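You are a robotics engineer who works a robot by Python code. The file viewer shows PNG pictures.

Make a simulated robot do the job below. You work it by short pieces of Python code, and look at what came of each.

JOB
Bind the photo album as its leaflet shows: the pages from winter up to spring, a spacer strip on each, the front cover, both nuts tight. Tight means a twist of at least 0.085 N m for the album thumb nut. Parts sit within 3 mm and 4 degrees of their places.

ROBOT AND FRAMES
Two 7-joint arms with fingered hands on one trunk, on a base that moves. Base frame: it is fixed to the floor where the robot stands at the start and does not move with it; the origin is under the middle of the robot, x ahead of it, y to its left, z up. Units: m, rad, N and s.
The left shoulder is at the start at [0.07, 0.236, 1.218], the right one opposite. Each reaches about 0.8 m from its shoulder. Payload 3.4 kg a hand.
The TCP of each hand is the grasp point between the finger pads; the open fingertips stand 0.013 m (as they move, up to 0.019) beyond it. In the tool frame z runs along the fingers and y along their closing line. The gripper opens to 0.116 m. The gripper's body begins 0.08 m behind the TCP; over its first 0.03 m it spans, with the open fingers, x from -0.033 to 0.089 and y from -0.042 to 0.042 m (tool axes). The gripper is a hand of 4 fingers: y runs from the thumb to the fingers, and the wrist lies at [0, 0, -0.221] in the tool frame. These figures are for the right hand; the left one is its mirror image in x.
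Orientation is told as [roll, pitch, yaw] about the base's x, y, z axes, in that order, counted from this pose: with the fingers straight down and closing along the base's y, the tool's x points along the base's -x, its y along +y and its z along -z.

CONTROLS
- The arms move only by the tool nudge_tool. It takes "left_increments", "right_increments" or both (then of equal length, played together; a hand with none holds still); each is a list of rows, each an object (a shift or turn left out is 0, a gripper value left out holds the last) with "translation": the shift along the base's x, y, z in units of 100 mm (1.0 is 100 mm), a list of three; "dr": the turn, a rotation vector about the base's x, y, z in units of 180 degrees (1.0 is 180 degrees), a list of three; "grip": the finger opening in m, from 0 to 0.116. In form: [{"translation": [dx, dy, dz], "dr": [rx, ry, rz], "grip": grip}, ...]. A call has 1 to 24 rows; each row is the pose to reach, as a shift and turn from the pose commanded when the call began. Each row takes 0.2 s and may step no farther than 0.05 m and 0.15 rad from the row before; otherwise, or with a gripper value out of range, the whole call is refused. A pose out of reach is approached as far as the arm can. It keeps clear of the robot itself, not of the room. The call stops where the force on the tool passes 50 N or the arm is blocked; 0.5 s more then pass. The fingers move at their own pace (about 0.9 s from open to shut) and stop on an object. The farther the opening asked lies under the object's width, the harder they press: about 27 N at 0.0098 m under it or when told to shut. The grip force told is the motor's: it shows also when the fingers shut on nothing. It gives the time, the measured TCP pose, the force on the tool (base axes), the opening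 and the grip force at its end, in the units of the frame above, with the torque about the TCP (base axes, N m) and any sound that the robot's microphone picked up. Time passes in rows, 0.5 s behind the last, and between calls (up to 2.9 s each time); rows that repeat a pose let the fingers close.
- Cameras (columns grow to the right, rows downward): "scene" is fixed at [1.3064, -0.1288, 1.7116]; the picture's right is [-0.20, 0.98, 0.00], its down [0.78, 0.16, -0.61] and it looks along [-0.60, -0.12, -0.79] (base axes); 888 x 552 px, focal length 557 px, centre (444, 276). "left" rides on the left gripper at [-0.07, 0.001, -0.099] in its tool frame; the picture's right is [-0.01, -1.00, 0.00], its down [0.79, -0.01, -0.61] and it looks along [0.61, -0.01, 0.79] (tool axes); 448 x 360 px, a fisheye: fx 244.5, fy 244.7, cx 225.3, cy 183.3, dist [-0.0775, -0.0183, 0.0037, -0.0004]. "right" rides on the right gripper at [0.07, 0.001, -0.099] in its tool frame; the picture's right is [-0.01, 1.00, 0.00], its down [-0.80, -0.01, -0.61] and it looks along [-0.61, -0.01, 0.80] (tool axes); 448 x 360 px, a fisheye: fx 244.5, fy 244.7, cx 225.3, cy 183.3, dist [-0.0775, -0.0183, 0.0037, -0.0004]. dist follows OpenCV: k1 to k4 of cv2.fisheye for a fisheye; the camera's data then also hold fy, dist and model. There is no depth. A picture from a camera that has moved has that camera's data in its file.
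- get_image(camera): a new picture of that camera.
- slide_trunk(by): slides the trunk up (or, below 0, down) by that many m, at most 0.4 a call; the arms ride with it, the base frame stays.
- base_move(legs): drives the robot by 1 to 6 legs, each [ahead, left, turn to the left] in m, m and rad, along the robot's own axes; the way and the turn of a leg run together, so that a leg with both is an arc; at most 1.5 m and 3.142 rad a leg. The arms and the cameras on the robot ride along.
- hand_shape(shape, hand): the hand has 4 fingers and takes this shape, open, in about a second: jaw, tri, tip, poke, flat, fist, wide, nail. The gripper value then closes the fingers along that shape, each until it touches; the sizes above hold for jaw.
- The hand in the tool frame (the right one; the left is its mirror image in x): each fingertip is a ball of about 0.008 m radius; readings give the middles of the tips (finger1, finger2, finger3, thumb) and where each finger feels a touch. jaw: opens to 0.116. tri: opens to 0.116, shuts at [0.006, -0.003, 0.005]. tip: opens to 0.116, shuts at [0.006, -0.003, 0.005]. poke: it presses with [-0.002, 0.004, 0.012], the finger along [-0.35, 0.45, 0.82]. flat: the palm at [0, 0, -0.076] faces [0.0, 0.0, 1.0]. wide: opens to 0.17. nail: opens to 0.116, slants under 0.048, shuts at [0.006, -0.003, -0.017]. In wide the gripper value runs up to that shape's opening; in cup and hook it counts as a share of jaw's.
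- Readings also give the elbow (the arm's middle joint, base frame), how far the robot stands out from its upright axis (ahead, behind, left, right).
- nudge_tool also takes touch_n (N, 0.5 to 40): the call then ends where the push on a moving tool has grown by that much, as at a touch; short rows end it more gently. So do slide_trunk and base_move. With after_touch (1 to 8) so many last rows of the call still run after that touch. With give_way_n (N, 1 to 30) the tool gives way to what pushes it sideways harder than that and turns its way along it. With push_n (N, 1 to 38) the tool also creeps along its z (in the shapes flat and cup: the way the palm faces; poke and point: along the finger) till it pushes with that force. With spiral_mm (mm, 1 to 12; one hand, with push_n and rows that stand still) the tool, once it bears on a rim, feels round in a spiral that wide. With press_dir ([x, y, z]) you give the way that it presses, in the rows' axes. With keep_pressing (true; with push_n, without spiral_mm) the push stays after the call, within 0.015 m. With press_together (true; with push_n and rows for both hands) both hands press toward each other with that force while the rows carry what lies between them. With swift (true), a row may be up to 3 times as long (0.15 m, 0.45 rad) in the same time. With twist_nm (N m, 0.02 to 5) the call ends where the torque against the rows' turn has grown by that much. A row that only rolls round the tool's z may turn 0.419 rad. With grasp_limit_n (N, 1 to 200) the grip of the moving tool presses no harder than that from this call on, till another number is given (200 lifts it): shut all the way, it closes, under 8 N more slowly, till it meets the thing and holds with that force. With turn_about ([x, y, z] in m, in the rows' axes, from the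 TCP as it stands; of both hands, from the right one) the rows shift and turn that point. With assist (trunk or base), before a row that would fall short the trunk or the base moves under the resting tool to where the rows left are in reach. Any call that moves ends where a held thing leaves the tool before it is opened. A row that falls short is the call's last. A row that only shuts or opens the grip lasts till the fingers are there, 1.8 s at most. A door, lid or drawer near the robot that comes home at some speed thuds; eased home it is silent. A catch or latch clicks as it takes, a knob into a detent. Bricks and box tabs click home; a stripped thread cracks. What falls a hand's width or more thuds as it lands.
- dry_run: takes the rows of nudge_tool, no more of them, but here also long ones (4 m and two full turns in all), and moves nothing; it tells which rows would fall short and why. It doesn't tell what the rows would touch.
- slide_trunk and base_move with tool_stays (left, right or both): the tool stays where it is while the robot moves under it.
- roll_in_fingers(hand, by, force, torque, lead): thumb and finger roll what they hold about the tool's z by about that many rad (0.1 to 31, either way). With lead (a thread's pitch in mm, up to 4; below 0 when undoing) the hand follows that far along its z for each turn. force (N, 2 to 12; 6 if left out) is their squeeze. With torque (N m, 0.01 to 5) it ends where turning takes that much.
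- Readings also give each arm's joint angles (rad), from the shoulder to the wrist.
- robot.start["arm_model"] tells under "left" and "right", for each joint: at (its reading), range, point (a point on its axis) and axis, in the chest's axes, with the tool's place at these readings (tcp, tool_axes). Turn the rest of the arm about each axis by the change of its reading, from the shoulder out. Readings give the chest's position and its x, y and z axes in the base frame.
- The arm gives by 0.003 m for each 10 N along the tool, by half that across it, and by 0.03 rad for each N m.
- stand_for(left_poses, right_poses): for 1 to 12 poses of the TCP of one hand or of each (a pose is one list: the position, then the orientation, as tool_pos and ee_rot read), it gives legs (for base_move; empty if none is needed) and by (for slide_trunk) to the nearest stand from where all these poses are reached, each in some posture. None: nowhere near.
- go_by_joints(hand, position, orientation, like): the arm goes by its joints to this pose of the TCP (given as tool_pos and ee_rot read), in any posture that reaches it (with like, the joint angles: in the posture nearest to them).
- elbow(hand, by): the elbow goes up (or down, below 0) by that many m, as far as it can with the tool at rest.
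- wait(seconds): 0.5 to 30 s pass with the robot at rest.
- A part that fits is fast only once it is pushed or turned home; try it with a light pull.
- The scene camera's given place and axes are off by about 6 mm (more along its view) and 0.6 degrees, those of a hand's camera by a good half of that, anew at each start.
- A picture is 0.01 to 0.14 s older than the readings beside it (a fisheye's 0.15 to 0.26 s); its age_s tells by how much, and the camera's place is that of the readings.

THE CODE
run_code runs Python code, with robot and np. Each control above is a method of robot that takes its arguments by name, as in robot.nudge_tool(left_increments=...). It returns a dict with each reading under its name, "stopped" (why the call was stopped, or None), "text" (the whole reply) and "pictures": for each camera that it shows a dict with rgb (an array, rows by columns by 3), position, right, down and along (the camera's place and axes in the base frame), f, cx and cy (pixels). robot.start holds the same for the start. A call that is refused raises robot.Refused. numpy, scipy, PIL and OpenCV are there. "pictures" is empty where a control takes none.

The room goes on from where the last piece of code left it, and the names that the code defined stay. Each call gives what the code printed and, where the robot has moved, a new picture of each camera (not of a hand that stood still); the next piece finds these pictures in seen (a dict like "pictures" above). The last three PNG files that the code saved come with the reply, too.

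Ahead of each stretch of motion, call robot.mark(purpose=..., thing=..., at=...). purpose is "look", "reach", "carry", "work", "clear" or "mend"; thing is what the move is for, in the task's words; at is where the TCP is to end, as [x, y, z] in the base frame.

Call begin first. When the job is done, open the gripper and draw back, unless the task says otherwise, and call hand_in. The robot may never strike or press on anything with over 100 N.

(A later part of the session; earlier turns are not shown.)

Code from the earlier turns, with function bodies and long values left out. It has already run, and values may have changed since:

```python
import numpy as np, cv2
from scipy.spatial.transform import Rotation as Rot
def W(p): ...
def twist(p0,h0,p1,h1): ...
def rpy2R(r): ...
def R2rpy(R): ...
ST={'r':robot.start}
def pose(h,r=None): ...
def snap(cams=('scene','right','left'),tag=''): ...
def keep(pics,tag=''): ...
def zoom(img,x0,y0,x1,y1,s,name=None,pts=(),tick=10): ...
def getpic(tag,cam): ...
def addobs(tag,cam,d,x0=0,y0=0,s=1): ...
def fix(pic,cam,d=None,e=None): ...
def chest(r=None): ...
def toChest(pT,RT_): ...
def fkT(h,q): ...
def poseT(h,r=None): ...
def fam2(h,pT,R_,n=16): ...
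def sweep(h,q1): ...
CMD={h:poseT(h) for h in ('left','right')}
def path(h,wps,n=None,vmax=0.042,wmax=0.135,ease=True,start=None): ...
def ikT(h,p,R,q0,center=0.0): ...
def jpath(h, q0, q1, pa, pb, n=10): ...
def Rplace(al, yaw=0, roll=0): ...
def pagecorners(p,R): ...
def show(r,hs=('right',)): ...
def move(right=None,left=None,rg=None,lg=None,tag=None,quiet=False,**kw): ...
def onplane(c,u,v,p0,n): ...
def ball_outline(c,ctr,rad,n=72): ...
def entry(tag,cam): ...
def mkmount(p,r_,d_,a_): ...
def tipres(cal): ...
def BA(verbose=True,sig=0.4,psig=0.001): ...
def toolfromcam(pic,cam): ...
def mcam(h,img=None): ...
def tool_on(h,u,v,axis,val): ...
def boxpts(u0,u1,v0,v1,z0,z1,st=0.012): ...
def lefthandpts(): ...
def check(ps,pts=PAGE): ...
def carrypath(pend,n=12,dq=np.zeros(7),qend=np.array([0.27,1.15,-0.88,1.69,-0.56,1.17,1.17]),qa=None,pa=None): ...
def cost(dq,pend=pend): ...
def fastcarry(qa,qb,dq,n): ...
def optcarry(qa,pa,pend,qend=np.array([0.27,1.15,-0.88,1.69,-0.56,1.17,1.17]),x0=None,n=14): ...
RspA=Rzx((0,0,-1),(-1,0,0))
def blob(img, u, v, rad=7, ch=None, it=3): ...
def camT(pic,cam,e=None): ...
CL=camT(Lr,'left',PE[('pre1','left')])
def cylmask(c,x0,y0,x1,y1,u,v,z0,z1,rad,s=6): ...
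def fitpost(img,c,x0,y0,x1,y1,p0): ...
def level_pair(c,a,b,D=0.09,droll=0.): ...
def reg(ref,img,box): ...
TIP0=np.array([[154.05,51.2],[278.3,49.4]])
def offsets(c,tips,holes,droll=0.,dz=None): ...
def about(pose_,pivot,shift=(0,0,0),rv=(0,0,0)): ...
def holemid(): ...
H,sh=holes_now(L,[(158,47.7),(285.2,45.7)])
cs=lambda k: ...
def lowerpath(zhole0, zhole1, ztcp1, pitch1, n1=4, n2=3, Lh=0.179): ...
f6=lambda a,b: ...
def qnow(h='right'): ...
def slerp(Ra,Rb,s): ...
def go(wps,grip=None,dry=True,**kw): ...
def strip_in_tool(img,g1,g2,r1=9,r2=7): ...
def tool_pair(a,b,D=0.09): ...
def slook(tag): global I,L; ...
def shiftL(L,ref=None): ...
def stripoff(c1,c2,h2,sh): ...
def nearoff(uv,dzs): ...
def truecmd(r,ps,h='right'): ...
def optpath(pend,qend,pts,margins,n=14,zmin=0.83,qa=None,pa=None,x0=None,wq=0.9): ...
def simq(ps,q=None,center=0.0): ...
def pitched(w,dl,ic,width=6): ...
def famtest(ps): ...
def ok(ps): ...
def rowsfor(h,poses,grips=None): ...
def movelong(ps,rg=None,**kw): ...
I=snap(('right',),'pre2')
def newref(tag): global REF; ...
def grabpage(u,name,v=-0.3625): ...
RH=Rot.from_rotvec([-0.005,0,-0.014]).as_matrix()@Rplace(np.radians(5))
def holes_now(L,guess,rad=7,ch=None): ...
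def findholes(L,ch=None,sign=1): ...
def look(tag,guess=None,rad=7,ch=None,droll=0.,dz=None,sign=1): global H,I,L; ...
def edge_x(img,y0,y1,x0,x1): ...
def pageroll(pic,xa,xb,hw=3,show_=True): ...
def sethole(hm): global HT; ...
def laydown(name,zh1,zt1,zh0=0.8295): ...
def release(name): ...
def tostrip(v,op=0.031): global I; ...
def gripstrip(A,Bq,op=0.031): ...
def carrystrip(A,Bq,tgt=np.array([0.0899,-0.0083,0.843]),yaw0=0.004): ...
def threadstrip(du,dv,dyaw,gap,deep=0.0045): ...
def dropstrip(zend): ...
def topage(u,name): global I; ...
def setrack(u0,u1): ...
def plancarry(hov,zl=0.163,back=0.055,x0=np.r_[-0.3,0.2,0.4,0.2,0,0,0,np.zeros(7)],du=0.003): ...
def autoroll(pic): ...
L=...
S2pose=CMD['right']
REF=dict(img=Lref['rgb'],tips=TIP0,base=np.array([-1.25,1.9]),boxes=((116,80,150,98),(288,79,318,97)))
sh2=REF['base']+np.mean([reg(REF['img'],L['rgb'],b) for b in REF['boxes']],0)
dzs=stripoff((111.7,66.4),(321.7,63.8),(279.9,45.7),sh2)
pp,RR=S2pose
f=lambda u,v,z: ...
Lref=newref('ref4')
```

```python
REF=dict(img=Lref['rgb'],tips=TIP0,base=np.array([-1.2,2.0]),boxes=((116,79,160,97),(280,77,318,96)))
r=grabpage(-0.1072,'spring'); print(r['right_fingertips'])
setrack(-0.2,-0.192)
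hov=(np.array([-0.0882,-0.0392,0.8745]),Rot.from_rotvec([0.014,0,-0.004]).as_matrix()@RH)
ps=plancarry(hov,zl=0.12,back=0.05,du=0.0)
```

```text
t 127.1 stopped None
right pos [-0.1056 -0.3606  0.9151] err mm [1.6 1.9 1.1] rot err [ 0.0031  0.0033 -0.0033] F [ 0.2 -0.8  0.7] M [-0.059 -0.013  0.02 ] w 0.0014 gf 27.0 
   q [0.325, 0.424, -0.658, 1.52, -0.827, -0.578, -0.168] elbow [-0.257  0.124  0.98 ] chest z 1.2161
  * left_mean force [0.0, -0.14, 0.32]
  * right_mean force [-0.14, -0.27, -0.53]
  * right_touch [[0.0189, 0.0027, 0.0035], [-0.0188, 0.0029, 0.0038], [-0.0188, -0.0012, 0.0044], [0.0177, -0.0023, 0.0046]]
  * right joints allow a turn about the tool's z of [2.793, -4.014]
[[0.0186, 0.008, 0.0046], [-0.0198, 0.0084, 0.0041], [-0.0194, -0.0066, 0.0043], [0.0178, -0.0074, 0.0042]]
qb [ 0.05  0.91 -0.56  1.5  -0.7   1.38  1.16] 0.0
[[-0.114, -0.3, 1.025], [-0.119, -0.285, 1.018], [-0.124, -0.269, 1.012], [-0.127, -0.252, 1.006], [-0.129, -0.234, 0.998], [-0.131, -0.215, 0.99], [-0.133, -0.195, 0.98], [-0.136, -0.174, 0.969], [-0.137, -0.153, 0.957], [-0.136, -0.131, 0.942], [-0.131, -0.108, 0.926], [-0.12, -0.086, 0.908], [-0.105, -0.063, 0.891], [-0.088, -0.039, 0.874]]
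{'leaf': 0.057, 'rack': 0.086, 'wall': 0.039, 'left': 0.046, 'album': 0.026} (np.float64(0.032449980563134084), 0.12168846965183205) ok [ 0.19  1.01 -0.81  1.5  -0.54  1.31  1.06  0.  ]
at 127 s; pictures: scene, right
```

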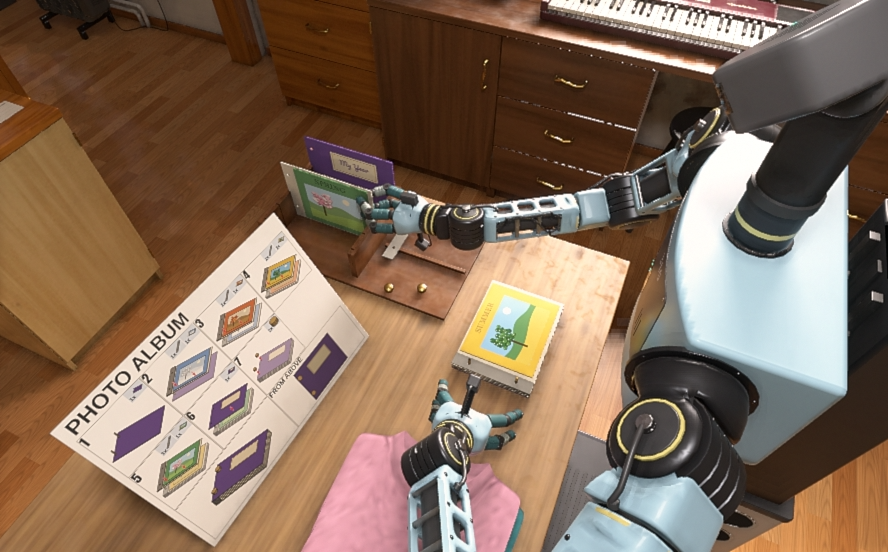

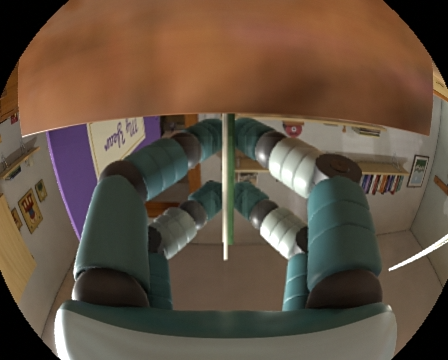

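```python
robot.mark(purpose='carry',thing='spring page',at=W((-0.088,-0.039,0.85)).tolist())
r=move(right=ps); look('hov4',ch=(0.1,0.2,0.7)); ro=autoroll(I['right']); d,yaw,hm=offsets(CL,TIP0,H-ST['sh'],droll=0.09*ro)
```

```text
t 133.0 stopped None
right pos [-0.0883 -0.0367  0.8756] err mm [-0.1  2.5  1.1] rot err [-0.004  -0.0011 -0.0007] F [ 0.4  1.  -0.6] M [-0.035  0.064  0.04 ] w 0.002 gf 27.1 
   q [0.162, 1.019, -0.785, 1.522, -0.546, 1.297, 1.061] elbow [-0.383  0.18   1.061] chest z 1.217
  * right_touch [[0.0189, 0.0028, 0.0038], [-0.0189, 0.0031, 0.0039], [-0.0191, -0.0014, 0.0037], [0.0185, -0.0027, 0.0039]]
  * right joints allow a turn about the tool's z of [2.094, -4.363]
holes [array([151.59,  44.97]), array([281.2 ,  43.11])] [array([5.4, 7.9]), array([6. , 8.4])] shift [[0.35, -0.08], [-0.36, 0.85]]
tips [ 0.0898 -0.0503  0.832 ] [0.0893 0.0397 0.832 ] 
holes-tips mm [-0.73  1.28  9.98] [-0.95  1.28  9.98] mid [-0.84  1.28  9.98] yaw 0.0025
edge px [209.58 210.18 210.01 210.99 211.13] z [0.8366 0.837  0.8364 0.8372 0.837 ] roll -0.0073
tips [ 0.0898 -0.0503  0.832 ] [0.0893 0.0397 0.832 ] 
holes-tips mm [-0.45  1.4  10.28] [-1.28  1.39  9.62] mid [-0.87  1.39  9.95] yaw 0.0091
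at 133 s; pictures: scene, right, a.png
```

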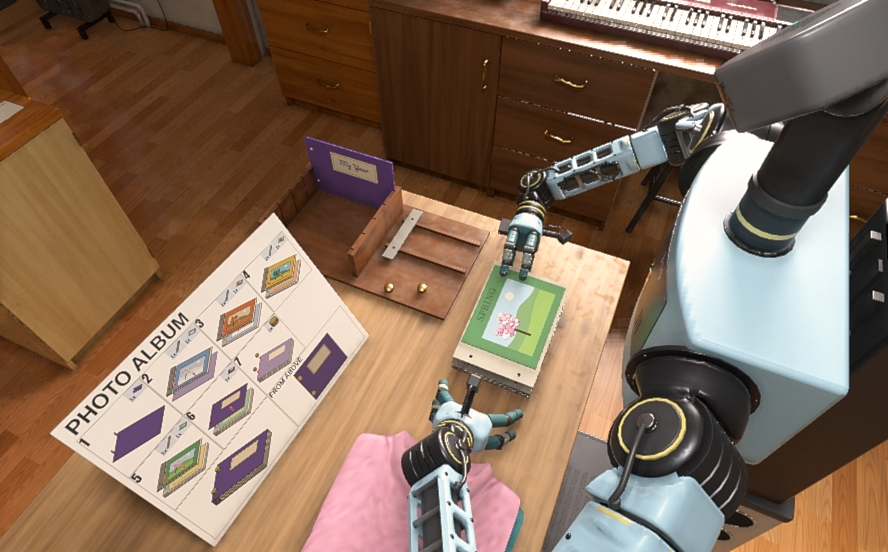

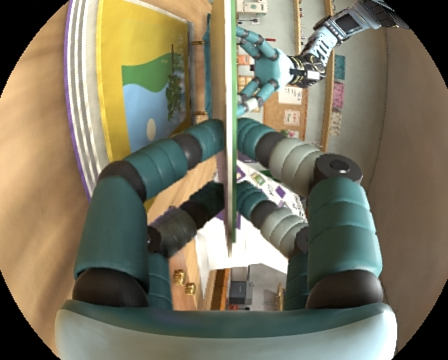

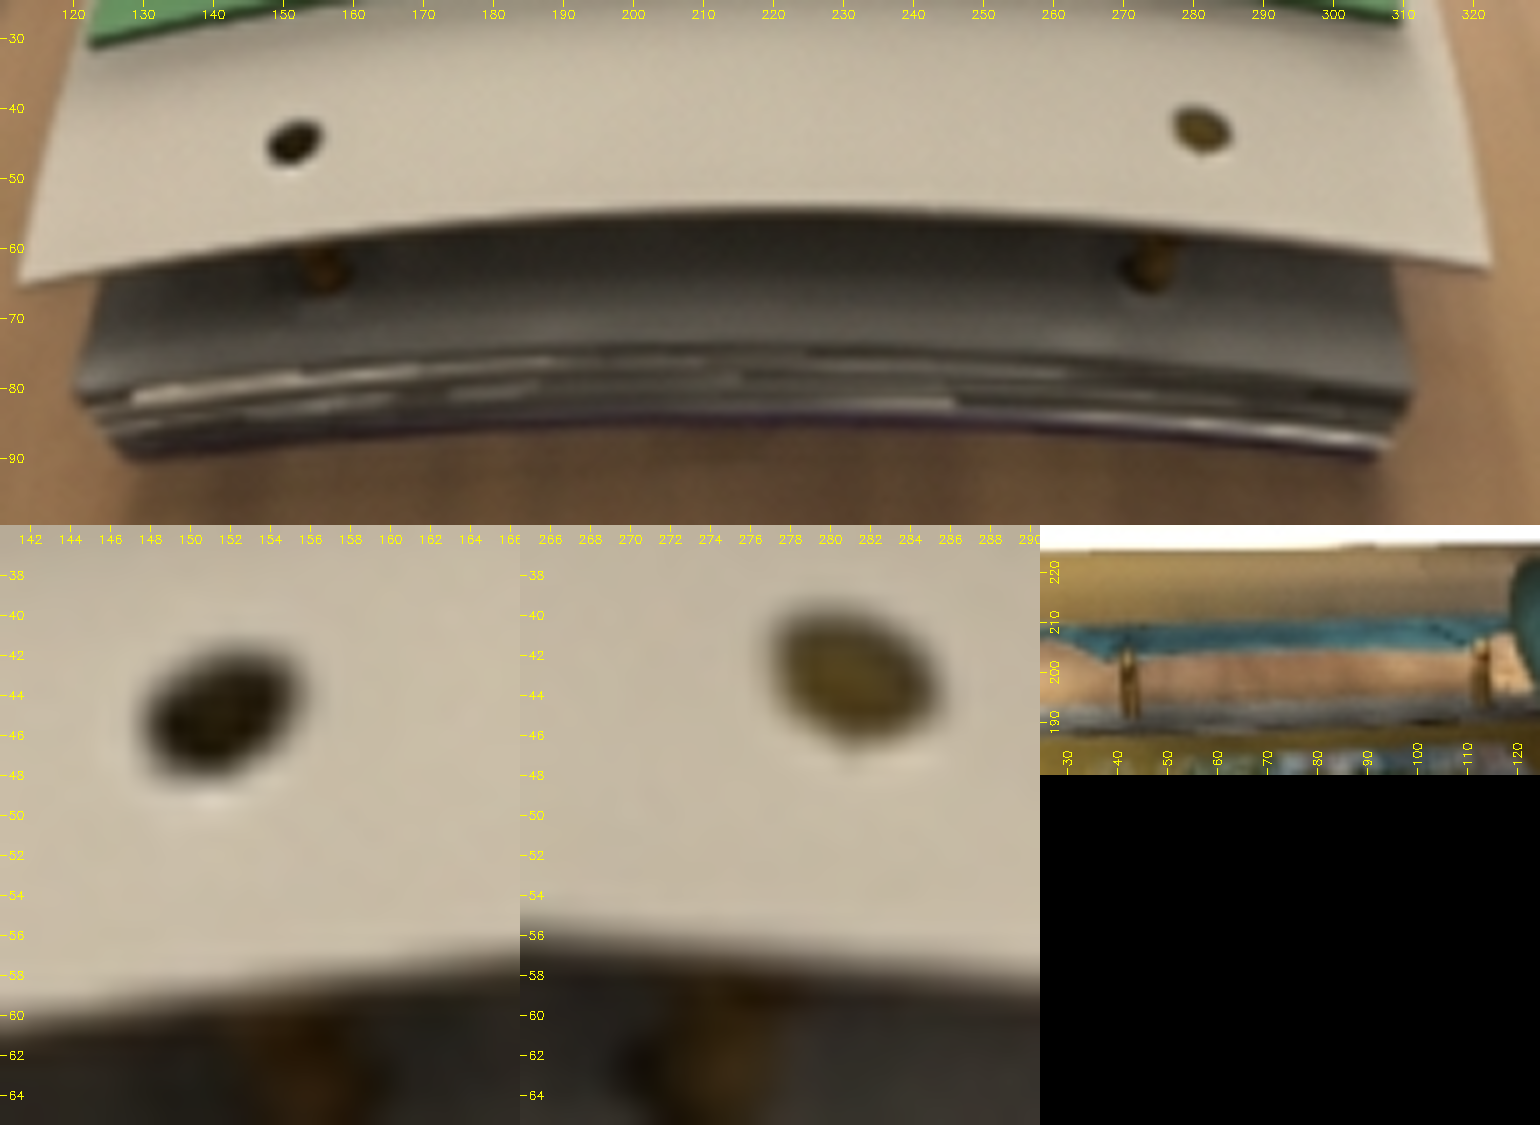

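```python
sethole(hm)
tg=about(CMD['right'],holemid(),(0.0013,-0.0011,0),(0.005,0,-0.006))
r=move(right=[(CMD['right'][0]*0.4+tg[0]*0.6-[0,0,0.002],slerp(CMD['right'][1],tg[1],0.6))]+[(tg[0]-[0,0,z],tg[1]) for z in(0.005,0.0072,0.009,0.011,0.013)])
look('hov4c',guess=TIP0+[-1,3]);
```

```text
t 134.7 stopped None
right pos [-0.0866 -0.0379  0.8624] err mm [0.5 1.5 1.1] rot err [ 0.0007  0.0021 -0.0006] F [-2.3  0.2  0.5] M [-0.034  0.013  0.01 ] w 0.0022 gf 27.1 
   q [0.168, 0.984, -0.799, 1.475, -0.56, 1.3, 1.049] elbow [-0.374  0.179  1.054] chest z 1.217
  * right_touch [[0.0194, 0.003, 0.004], [-0.019, 0.0027, 0.0039], [-0.0196, -0.003, 0.0042], [0.0181, -0.002, 0.004]]
  * right joints allow a turn about the tool's z of [2.094, -4.363]
holes [array([150.46,  54.45]), array([276.88,  52.46])] [array([5.9, 8.1]), array([7.3, 9.6])] shift [[0.07, 1.52], [0.09, 1.17]]
tips [ 0.0898 -0.0503  0.832 ] [0.0893 0.0397 0.832 ] 
holes-tips mm [ 1.81 -0.95  2.7 ] [ 2.   -0.95  2.7 ] mid [ 1.91 -0.95  2.7 ] yaw -0.0022
at 135 s; pictures: scene, right, a.png
```

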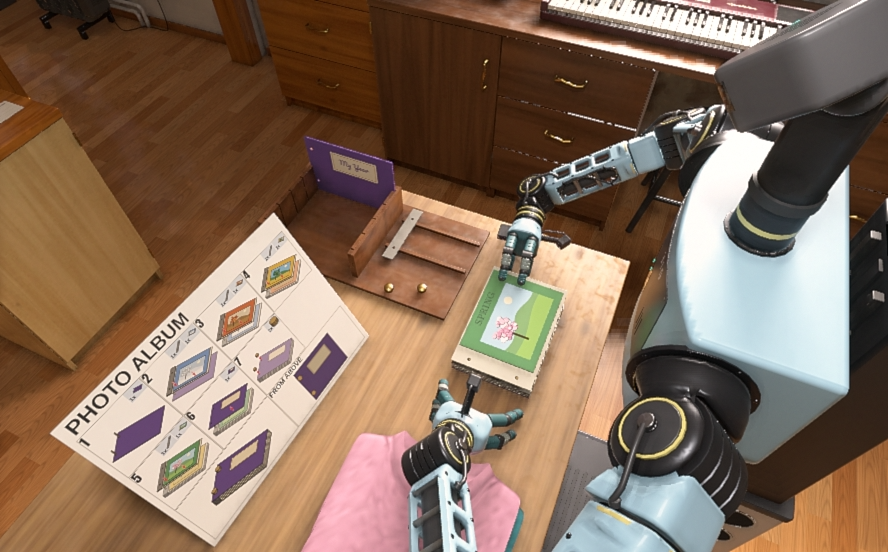

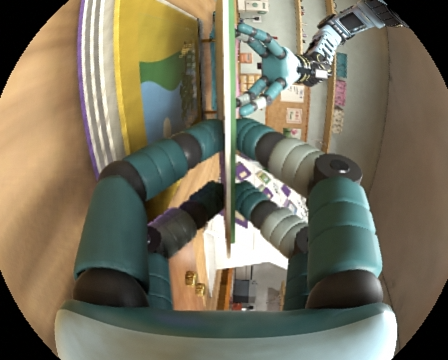

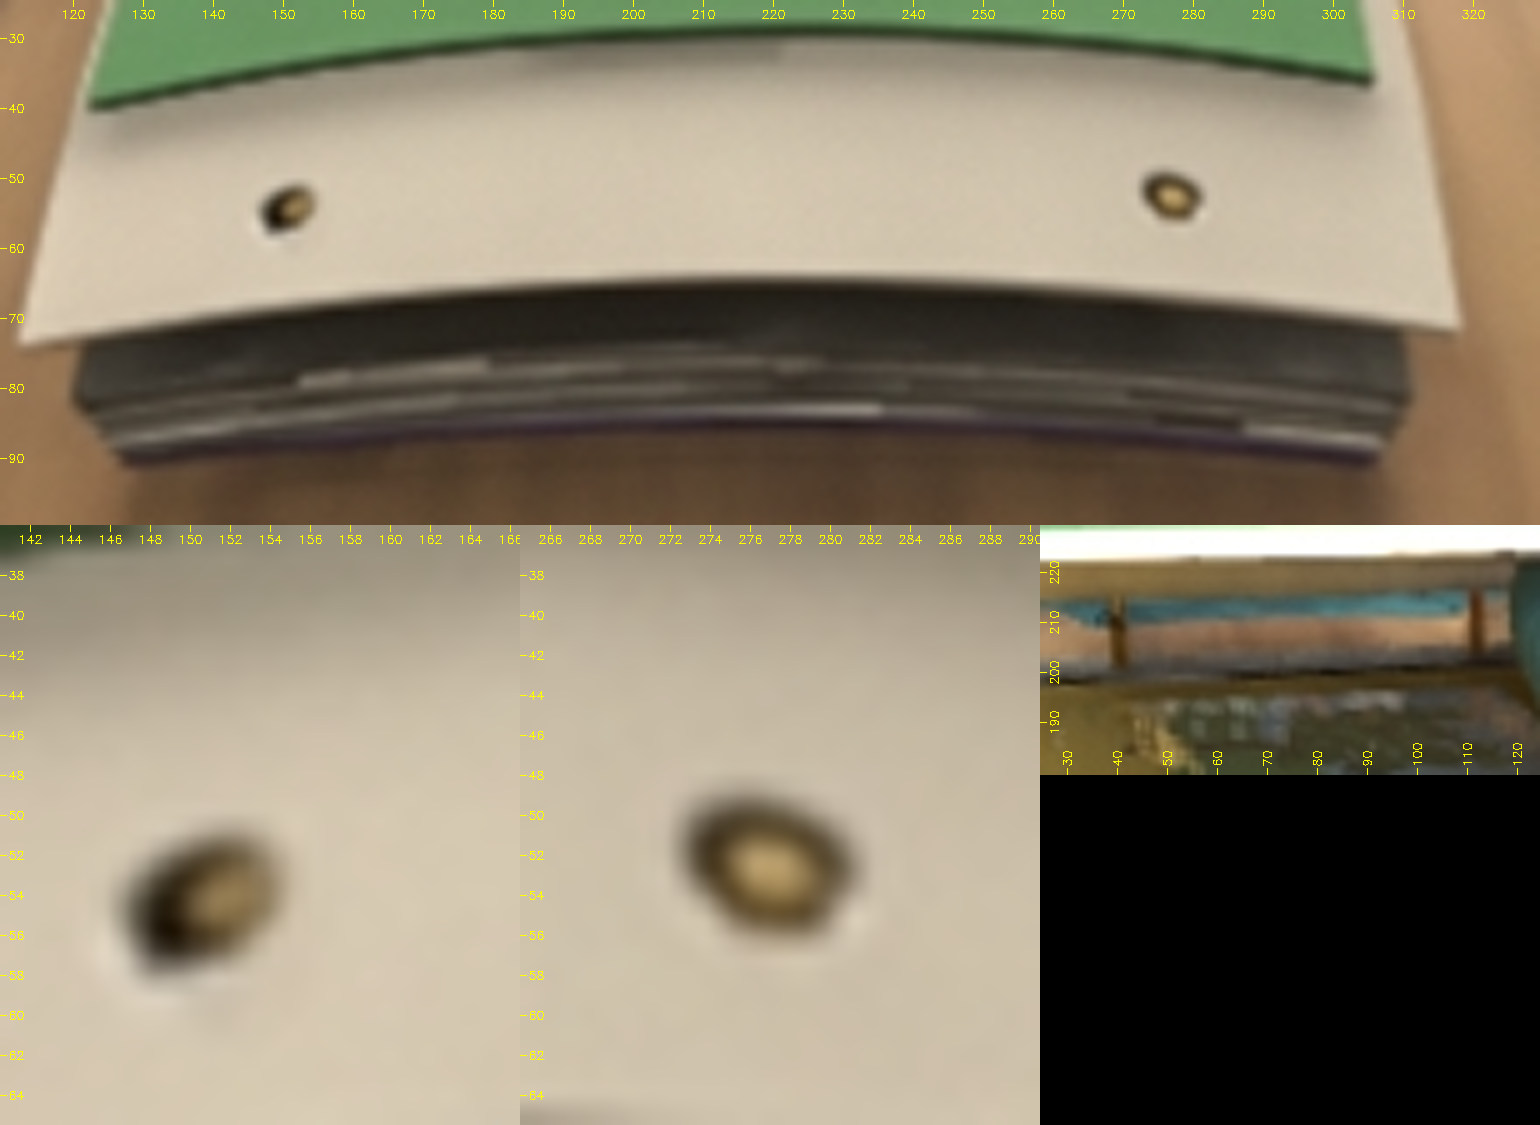

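```python
p,R=CMD['right']
r=move(right=[(p+np.array([-0.0014,0.0011,-0.001])*s,R) for s in(0.4,0.75,1.0)])
look('hov4d',guess=TIP0+[-1,4]);
```

```text
t 135.4 stopped None
right pos [-0.0868 -0.0377  0.8605] err mm [1.7 0.6 0.2] rot err [ 0.0005  0.0041 -0.0026] F [ 0.2 -0.2 -0.9] M [-0.027  0.076  0.02 ] w 0.0022 gf 27.4 
   q [0.164, 0.988, -0.799, 1.477, -0.559, 1.3, 1.045] elbow [-0.374  0.179  1.054] chest z 1.217
  * right_touch [[0.0189, 0.0037, 0.0047], [-0.0194, 0.0035, 0.0046], [-0.0186, -0.0022, 0.0043], [0.0177, -0.0023, 0.0038]]
  * right joints allow a turn about the tool's z of [2.094, -4.363]
holes [array([150.73,  54.1 ]), array([276.91,  52.31])] [array([6.3, 8.6]), array([ 8.9, 10.8])] shift [[0.06, 1.02], [0.03, 0.88]]
tips [ 0.0898 -0.0503  0.832 ] [0.0893 0.0397 0.832 ] 
holes-tips mm [ 1.61 -0.83  2.36] [ 1.97 -0.83  2.36] mid [ 1.79 -0.83  2.36] yaw -0.0039
at 135 s; pictures: scene, a.png
```

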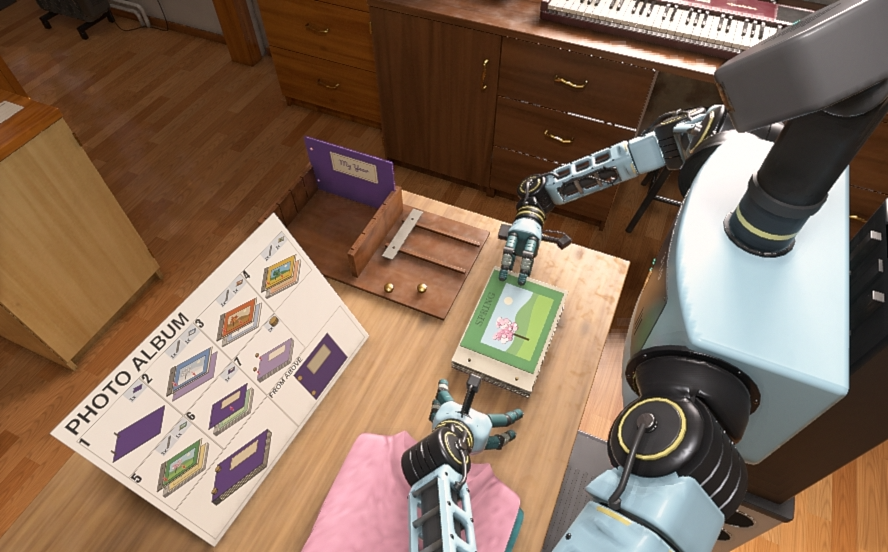

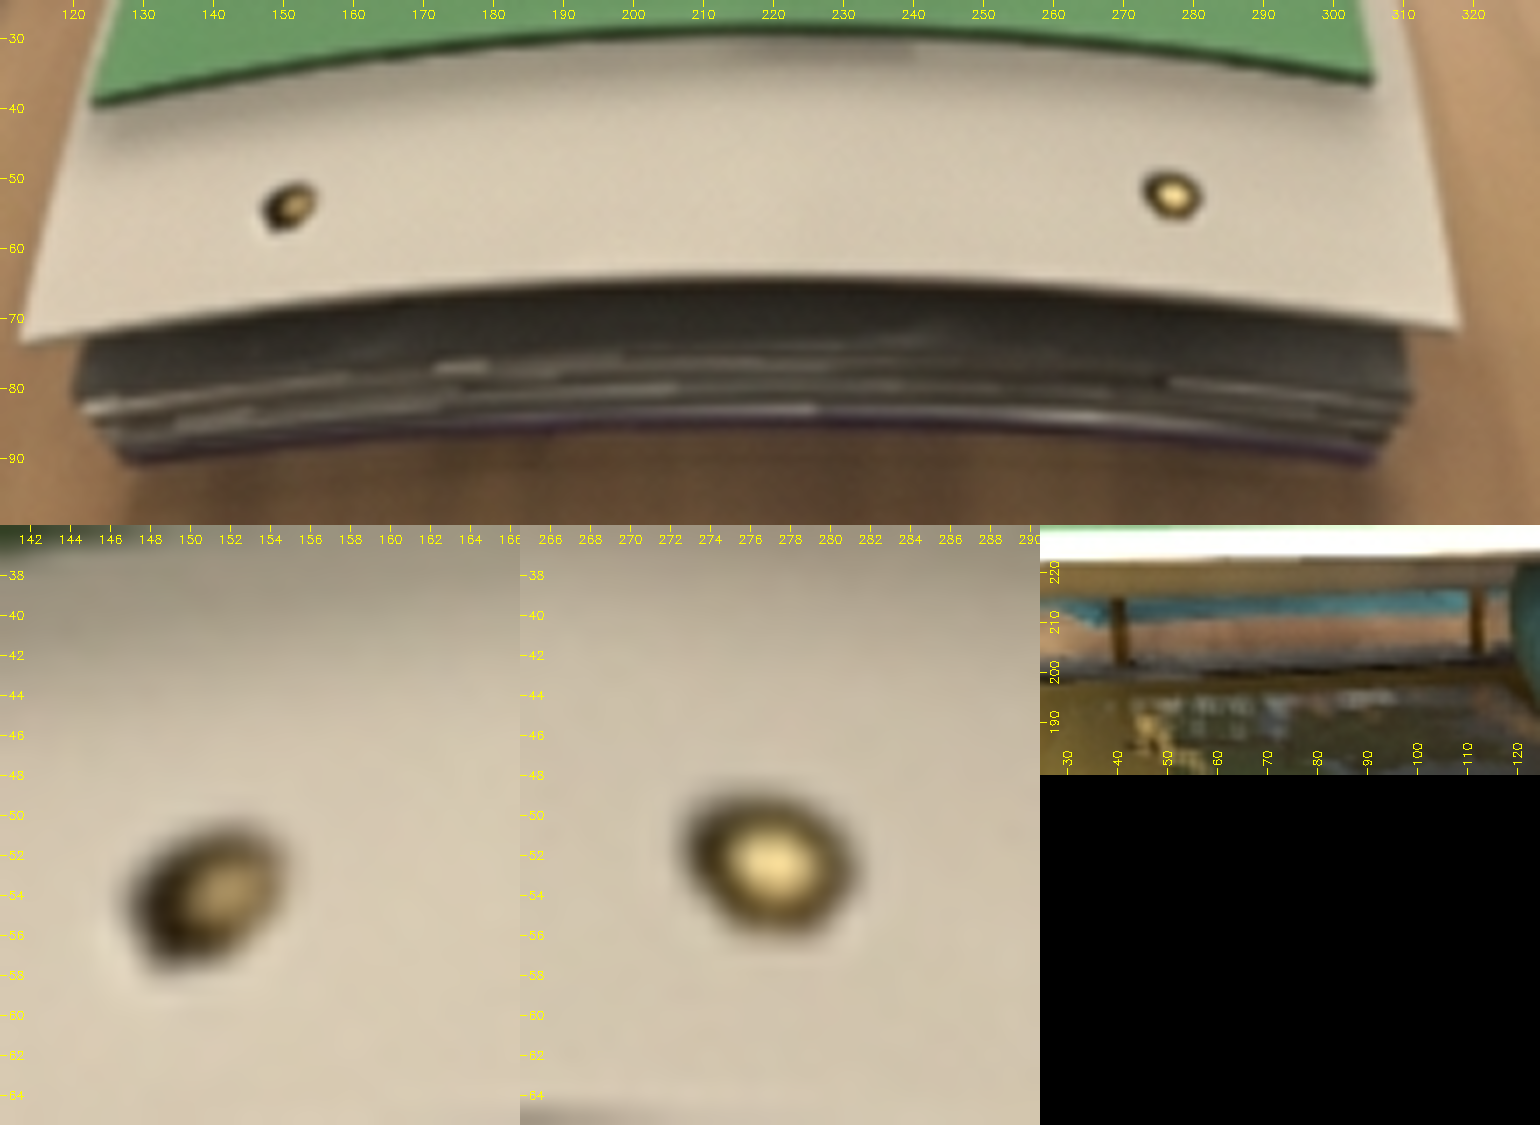

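```python
p,R=CMD['right']
r=move(right=[(p+np.array([-0.0014,0.001,0])*s,R) for s in(0.4,0.75,1.0)])
look('hov4e',guess=TIP0+[-1,4]);
```

```text
t 136.2 stopped None
right pos [-0.0869 -0.0357  0.8604] err mm [3.  1.6 0.1] rot err [ 0.0003  0.0061 -0.0045] F [ 1.6 -0.5 -1. ] M [-0.071  0.087 -0.02 ] w 0.0016 gf 27.0 
   q [0.159, 0.993, -0.798, 1.482, -0.557, 1.297, 1.042] elbow [-0.379  0.183  1.057] chest z 1.217
  * right_touch [[0.0187, 0.0031, 0.0043], [-0.0189, 0.0031, 0.0048], [-0.0189, -0.0019, 0.0038], [0.0176, -0.002, 0.0045]]
  * right joints allow a turn about the tool's z of [2.094, -4.363]
holes [array([153.49,  56.51]), array([275.92,  55.76])] [array([7.1, 8.1]), array([6.9, 9.1])] shift [[-0.13, 0.18], [0.09, 0.21]]
tips [ 0.0898 -0.0503  0.832 ] [0.0893 0.0397 0.832 ] 
holes-tips mm [ 0.28 -0.34 -3.8 ] [ 1.35 -0.34 -3.8 ] mid [ 0.82 -0.34 -3.8 ] yaw -0.0119
at 136 s; pictures: scene, a.png
```

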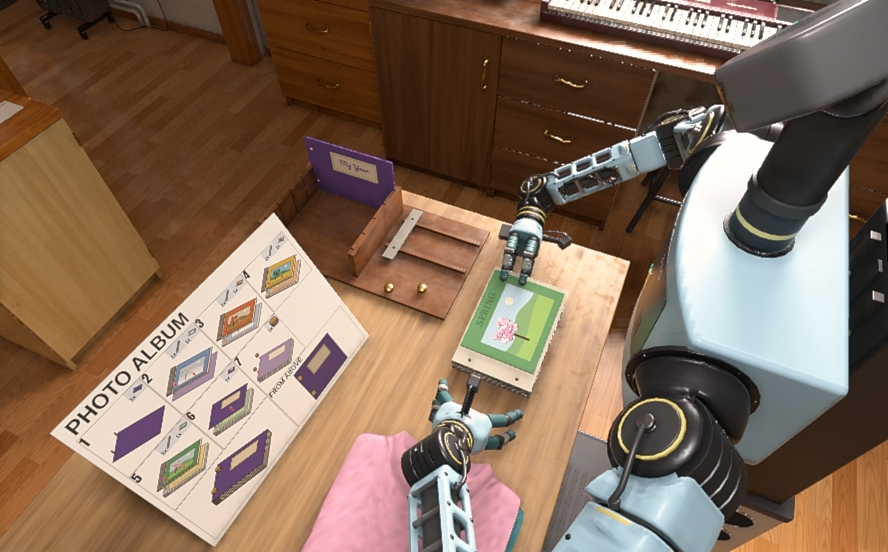

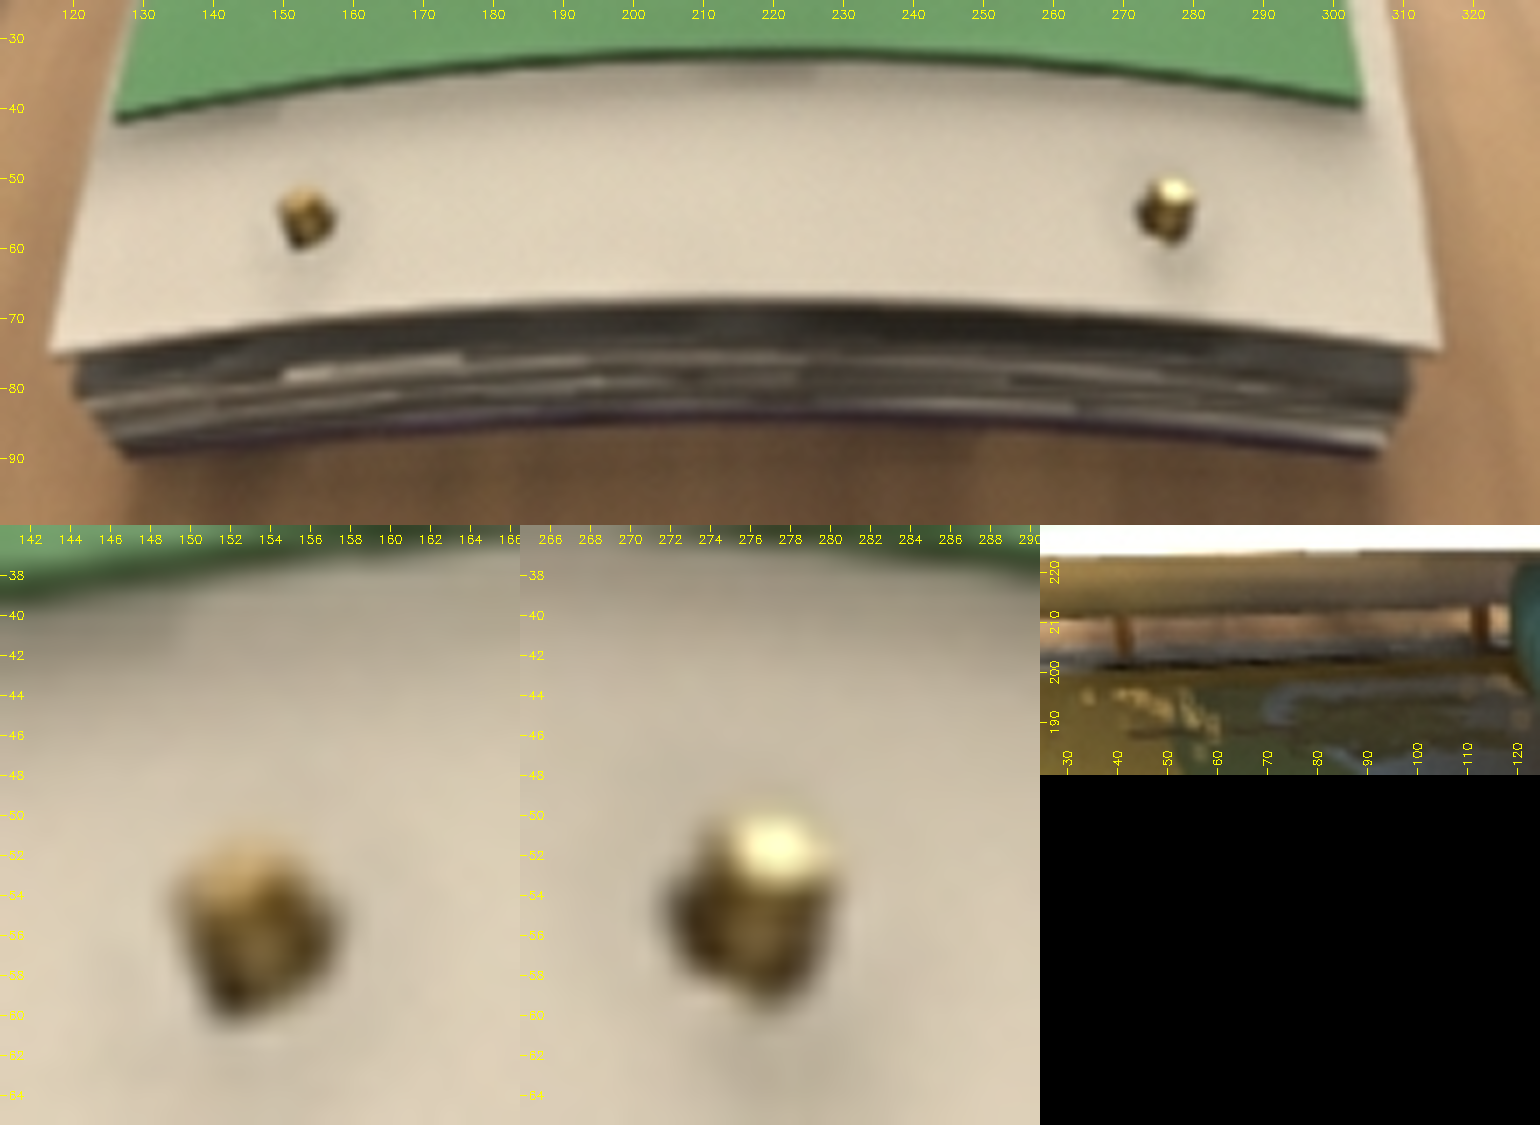

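```python
def laydown(name,zh1,zt1,zh0=0.8295,off=(0,0,0)):
    ps=lowerpath(zh0,zh1,zt1,np.radians(22)); ps=[(p+np.array(off),R) for p,R in ps]
    r=move(right=ps,touch_n=5)
    if r['stopped']: return False
    L=snap(('left',),'low')['left']; zoom(L['rgb'],110,20,330,100,7,'b.png')
    return True
if laydown('spring page',0.819,0.849,zh0=0.8265,off=(0.001,-0.0008,0)):
    r=release('spring page')
    L=snap(('left',),'rel4')['left']; zoom(L['rgb'],110,20,330,100,7,'a.png')
    if not r.get('right_touch') and not r['stopped']:
        sp=np.array([-0.146,-0.258,0.848]); p=CMD['right'][0]
        robot.mark(purpose='reach',thing='spacer strip',at=W((-0.146,-0.2635,0.8195)).tolist())
        wps=[((-0.142,-0.13,0.89),slerp(CMD['right'][1],RspA,0.55)),((-0.146,-0.23,0.868),RspA),(sp,RspA)]
        n=len(path('right',wps)); gr=np.interp(np.arange(1,n+1),[0,4,n-2],[0.012,0.02,0.116])
        r=go(wps,grip=gr)
        I=snap(('right',),'s1pre'); zoom(I['right']['rgb'],0,0,300,280,4,'c.png'); Lref=newref('ref4s')
```

```text
tilts [10.  11.   8.8  4.9]
t 138.2 stopped None
right pos [-0.0883 -0.0361  0.8507] err mm [0.9 2.  0.2] rot err [-0.0063 -0.0035  0.0008] F [ 2.1 -0.  -0.7] M [-0.067 -0.159  0.01 ] w 0.0017 gf 27.1 
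   q [0.215, 1.138, -0.852, 1.702, -0.752, 1.065, 1.258] elbow [-0.399  0.18   1.089] chest z 1.217
  * right_touch [[0.0177, 0.0013, 0.0047], [-0.0195, 0.002, 0.0047], [-0.018, -0.004, 0.0038], [0.0179, -0.0052, 0.0047]]
  * right joints allow a turn about the tool's z of [1.92, -4.538]
t 140.3 stopped None
right pos [-0.1326 -0.0365  0.8566] err mm [1.6 1.7 2.1] rot err [-0.0036 -0.0012 -0.0021] F [-0.5  0.2  0.3] M [0.009 0.053 0.   ] w 0.0107 gf 0.0 
   q [0.192, 1.204, -0.817, 1.632, -0.677, 1.166, 1.18] elbow [-0.409  0.184  1.108] chest z 1.217
  * right joints allow a turn about the tool's z of [1.92, -4.363]
t 144.1 stopped None
right pos [-0.145  -0.2576  0.8487] err mm [1.  0.4 0.7] rot err [-0.      0.004   0.0017] F [ 0.  -0.6  0.8] M [-0.004  0.02   0.   ] w 0.1159 gf 0.2 
   q [1.045, 0.59, -1.187, 1.244, -2.002, 1.497, 0.585] elbow [-0.287  0.013  1.106] chest z 1.2173
  * right joints allow a turn about the tool's z of [2.793, -3.491]
at 144 s; pictures: scene, right, a.png, c.png, b.png
```

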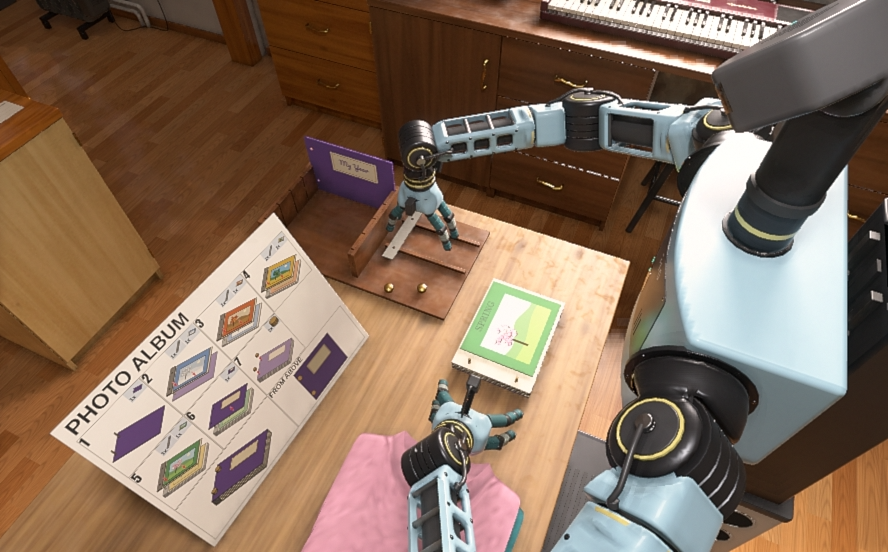

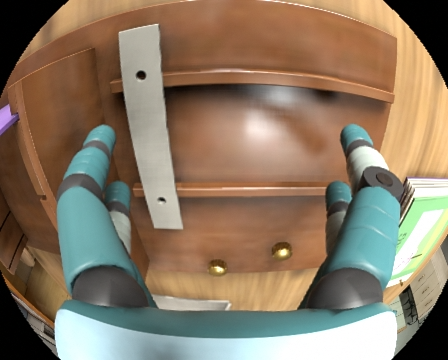

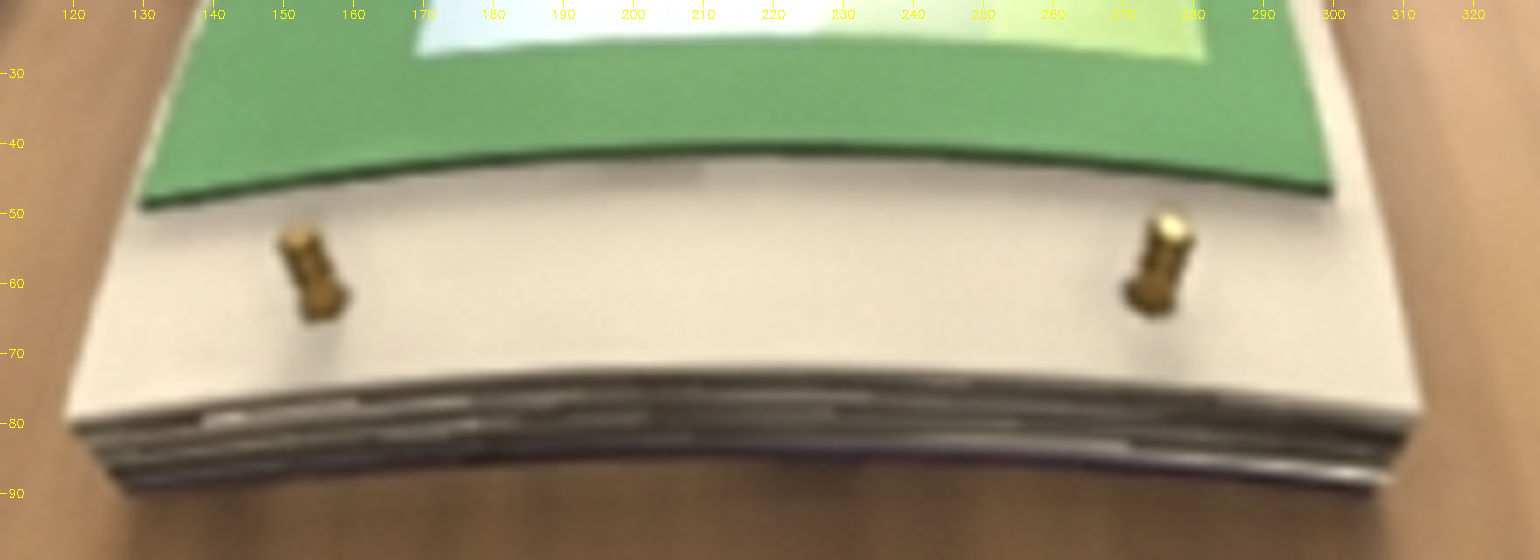

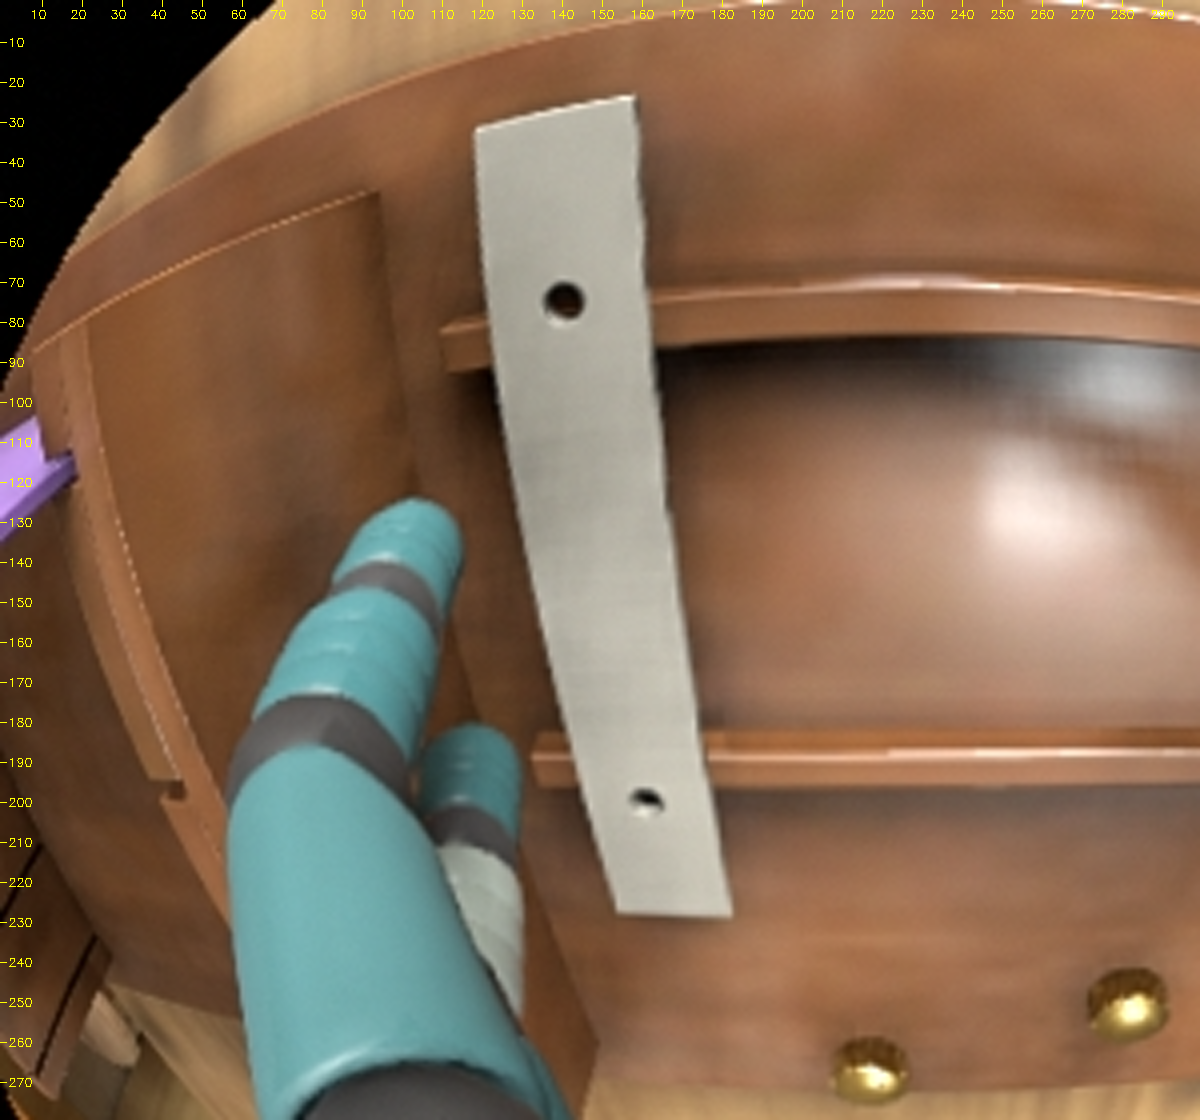

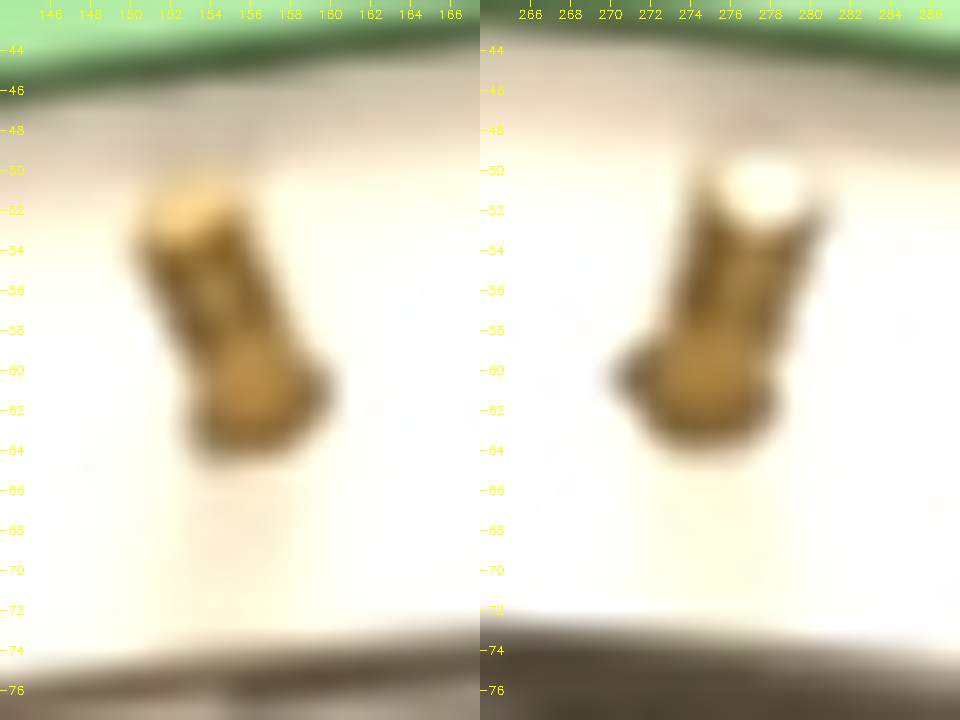

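```python
REF=dict(img=Lref['rgb'],tips=TIP0,base=np.array([-1.0,1.3]),boxes=((114,77,150,98),(288,76,318,97)))
A,Bq=tool_pair((140.5,74.7),(161,199.8)); print(A,Bq)
print('edges',[tool_on('right',u,v,2,A[2]) for u,v in((118.3,31.7),(153.7,227.5),(158.3,23.3),(182.4,228.6))])
print('wall',[tool_on('right',u,v,2,A[2]+0.013) for u,v in((94.3,47.5),(149.3,260))])
print(ST['r']['right_fingertips'])
S1pic=I['right']
```

```text
[ 0.0458 -0.0475  0.0299] [-0.0442 -0.0475  0.0299]
edges [array([ 0.0753, -0.0595,  0.0299]), array([-0.0744, -0.0596,  0.0299]), array([ 0.0753, -0.0356,  0.0299]), array([-0.0744, -0.0354,  0.0299])]
wall [array([ 0.0695, -0.0843,  0.0429]), array([-0.1425, -0.0833,  0.0429])]
[[0.0186, 0.0653, 0.0054], [-0.0195, 0.0662, 0.0056], [-0.0187, -0.0659, 0.0048], [0.0179, -0.0665, 0.0046]]
at 144 s; pictures: none, as the robot has not moved
```

```python
p,R=CMD['right']; g=p+R@[0.0003,-0.005,0.026]
ps=[(p+(g-p)*np.array(s),R) for s in((0.8,0.8,0.25),(1,1,0.6),(1,1,0.88),(1,1,1))]
r=move(right=ps,touch_n=5)
if not r['stopped']:
    gs=[0.103,0.088,0.072,0.056,0.042,0.03,0.017,0.017]
    r=move(right=[(g,R)]*len(gs),rg=gs); print(r['right_fingertips'])
    img=snap(('right',),'sgrip')['right']['rgb']; zoom(img,140,0,310,300,4,'a.png')
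```

```text
t 145.7 stopped None
right pos [-0.1459 -0.2618  0.8231] err mm [0.4 1.2 1.1] rot err [-0.002   0.002   0.0017] F [ 0.2 -1.1  0.3] M [ 0.02   0.004 -0.02 ] w 0.1159 gf 0.0 
   q [1.023, 0.55, -1.203, 1.157, -2.019, 1.436, 0.552] elbow [-0.281  0.009  1.096] chest z 1.2173
  * right joints allow a turn about the tool's z of [2.793, -3.491]
t 150.0 stopped None
right pos [-0.1461 -0.2618  0.8231] err mm [0.2 1.2 1.1] rot err [-0.001   0.003  -0.0013] F [ 0.4 -0.6 -0.7] M [ 0.003  0.031 -0.01 ] w 0.0262 gf 24.2 
   q [1.023, 0.55, -1.203, 1.157, -2.019, 1.436, 0.552] elbow [-0.281  0.009  1.096] chest z 1.2173
  * left_mean force [0.11, 0.03, -0.07]
  * right_mean force [0.1, -0.06, 0.12]
  * right_touch [[0.0184, 0.0116, 0.0028], [-0.0189, 0.0119, 0.0035], [-0.0185, -0.0118, 0.0027], [0.0183, -0.0133, 0.0031]]
  * right joints allow a turn about the tool's z of [2.793, -3.491]
[[0.0189, 0.0154, 0.003], [-0.0192, 0.0168, 0.0034], [-0.0196, -0.017, 0.0027], [0.0179, -0.0175, 0.0034]]
at 150 s; pictures: scene, right, a.png
```

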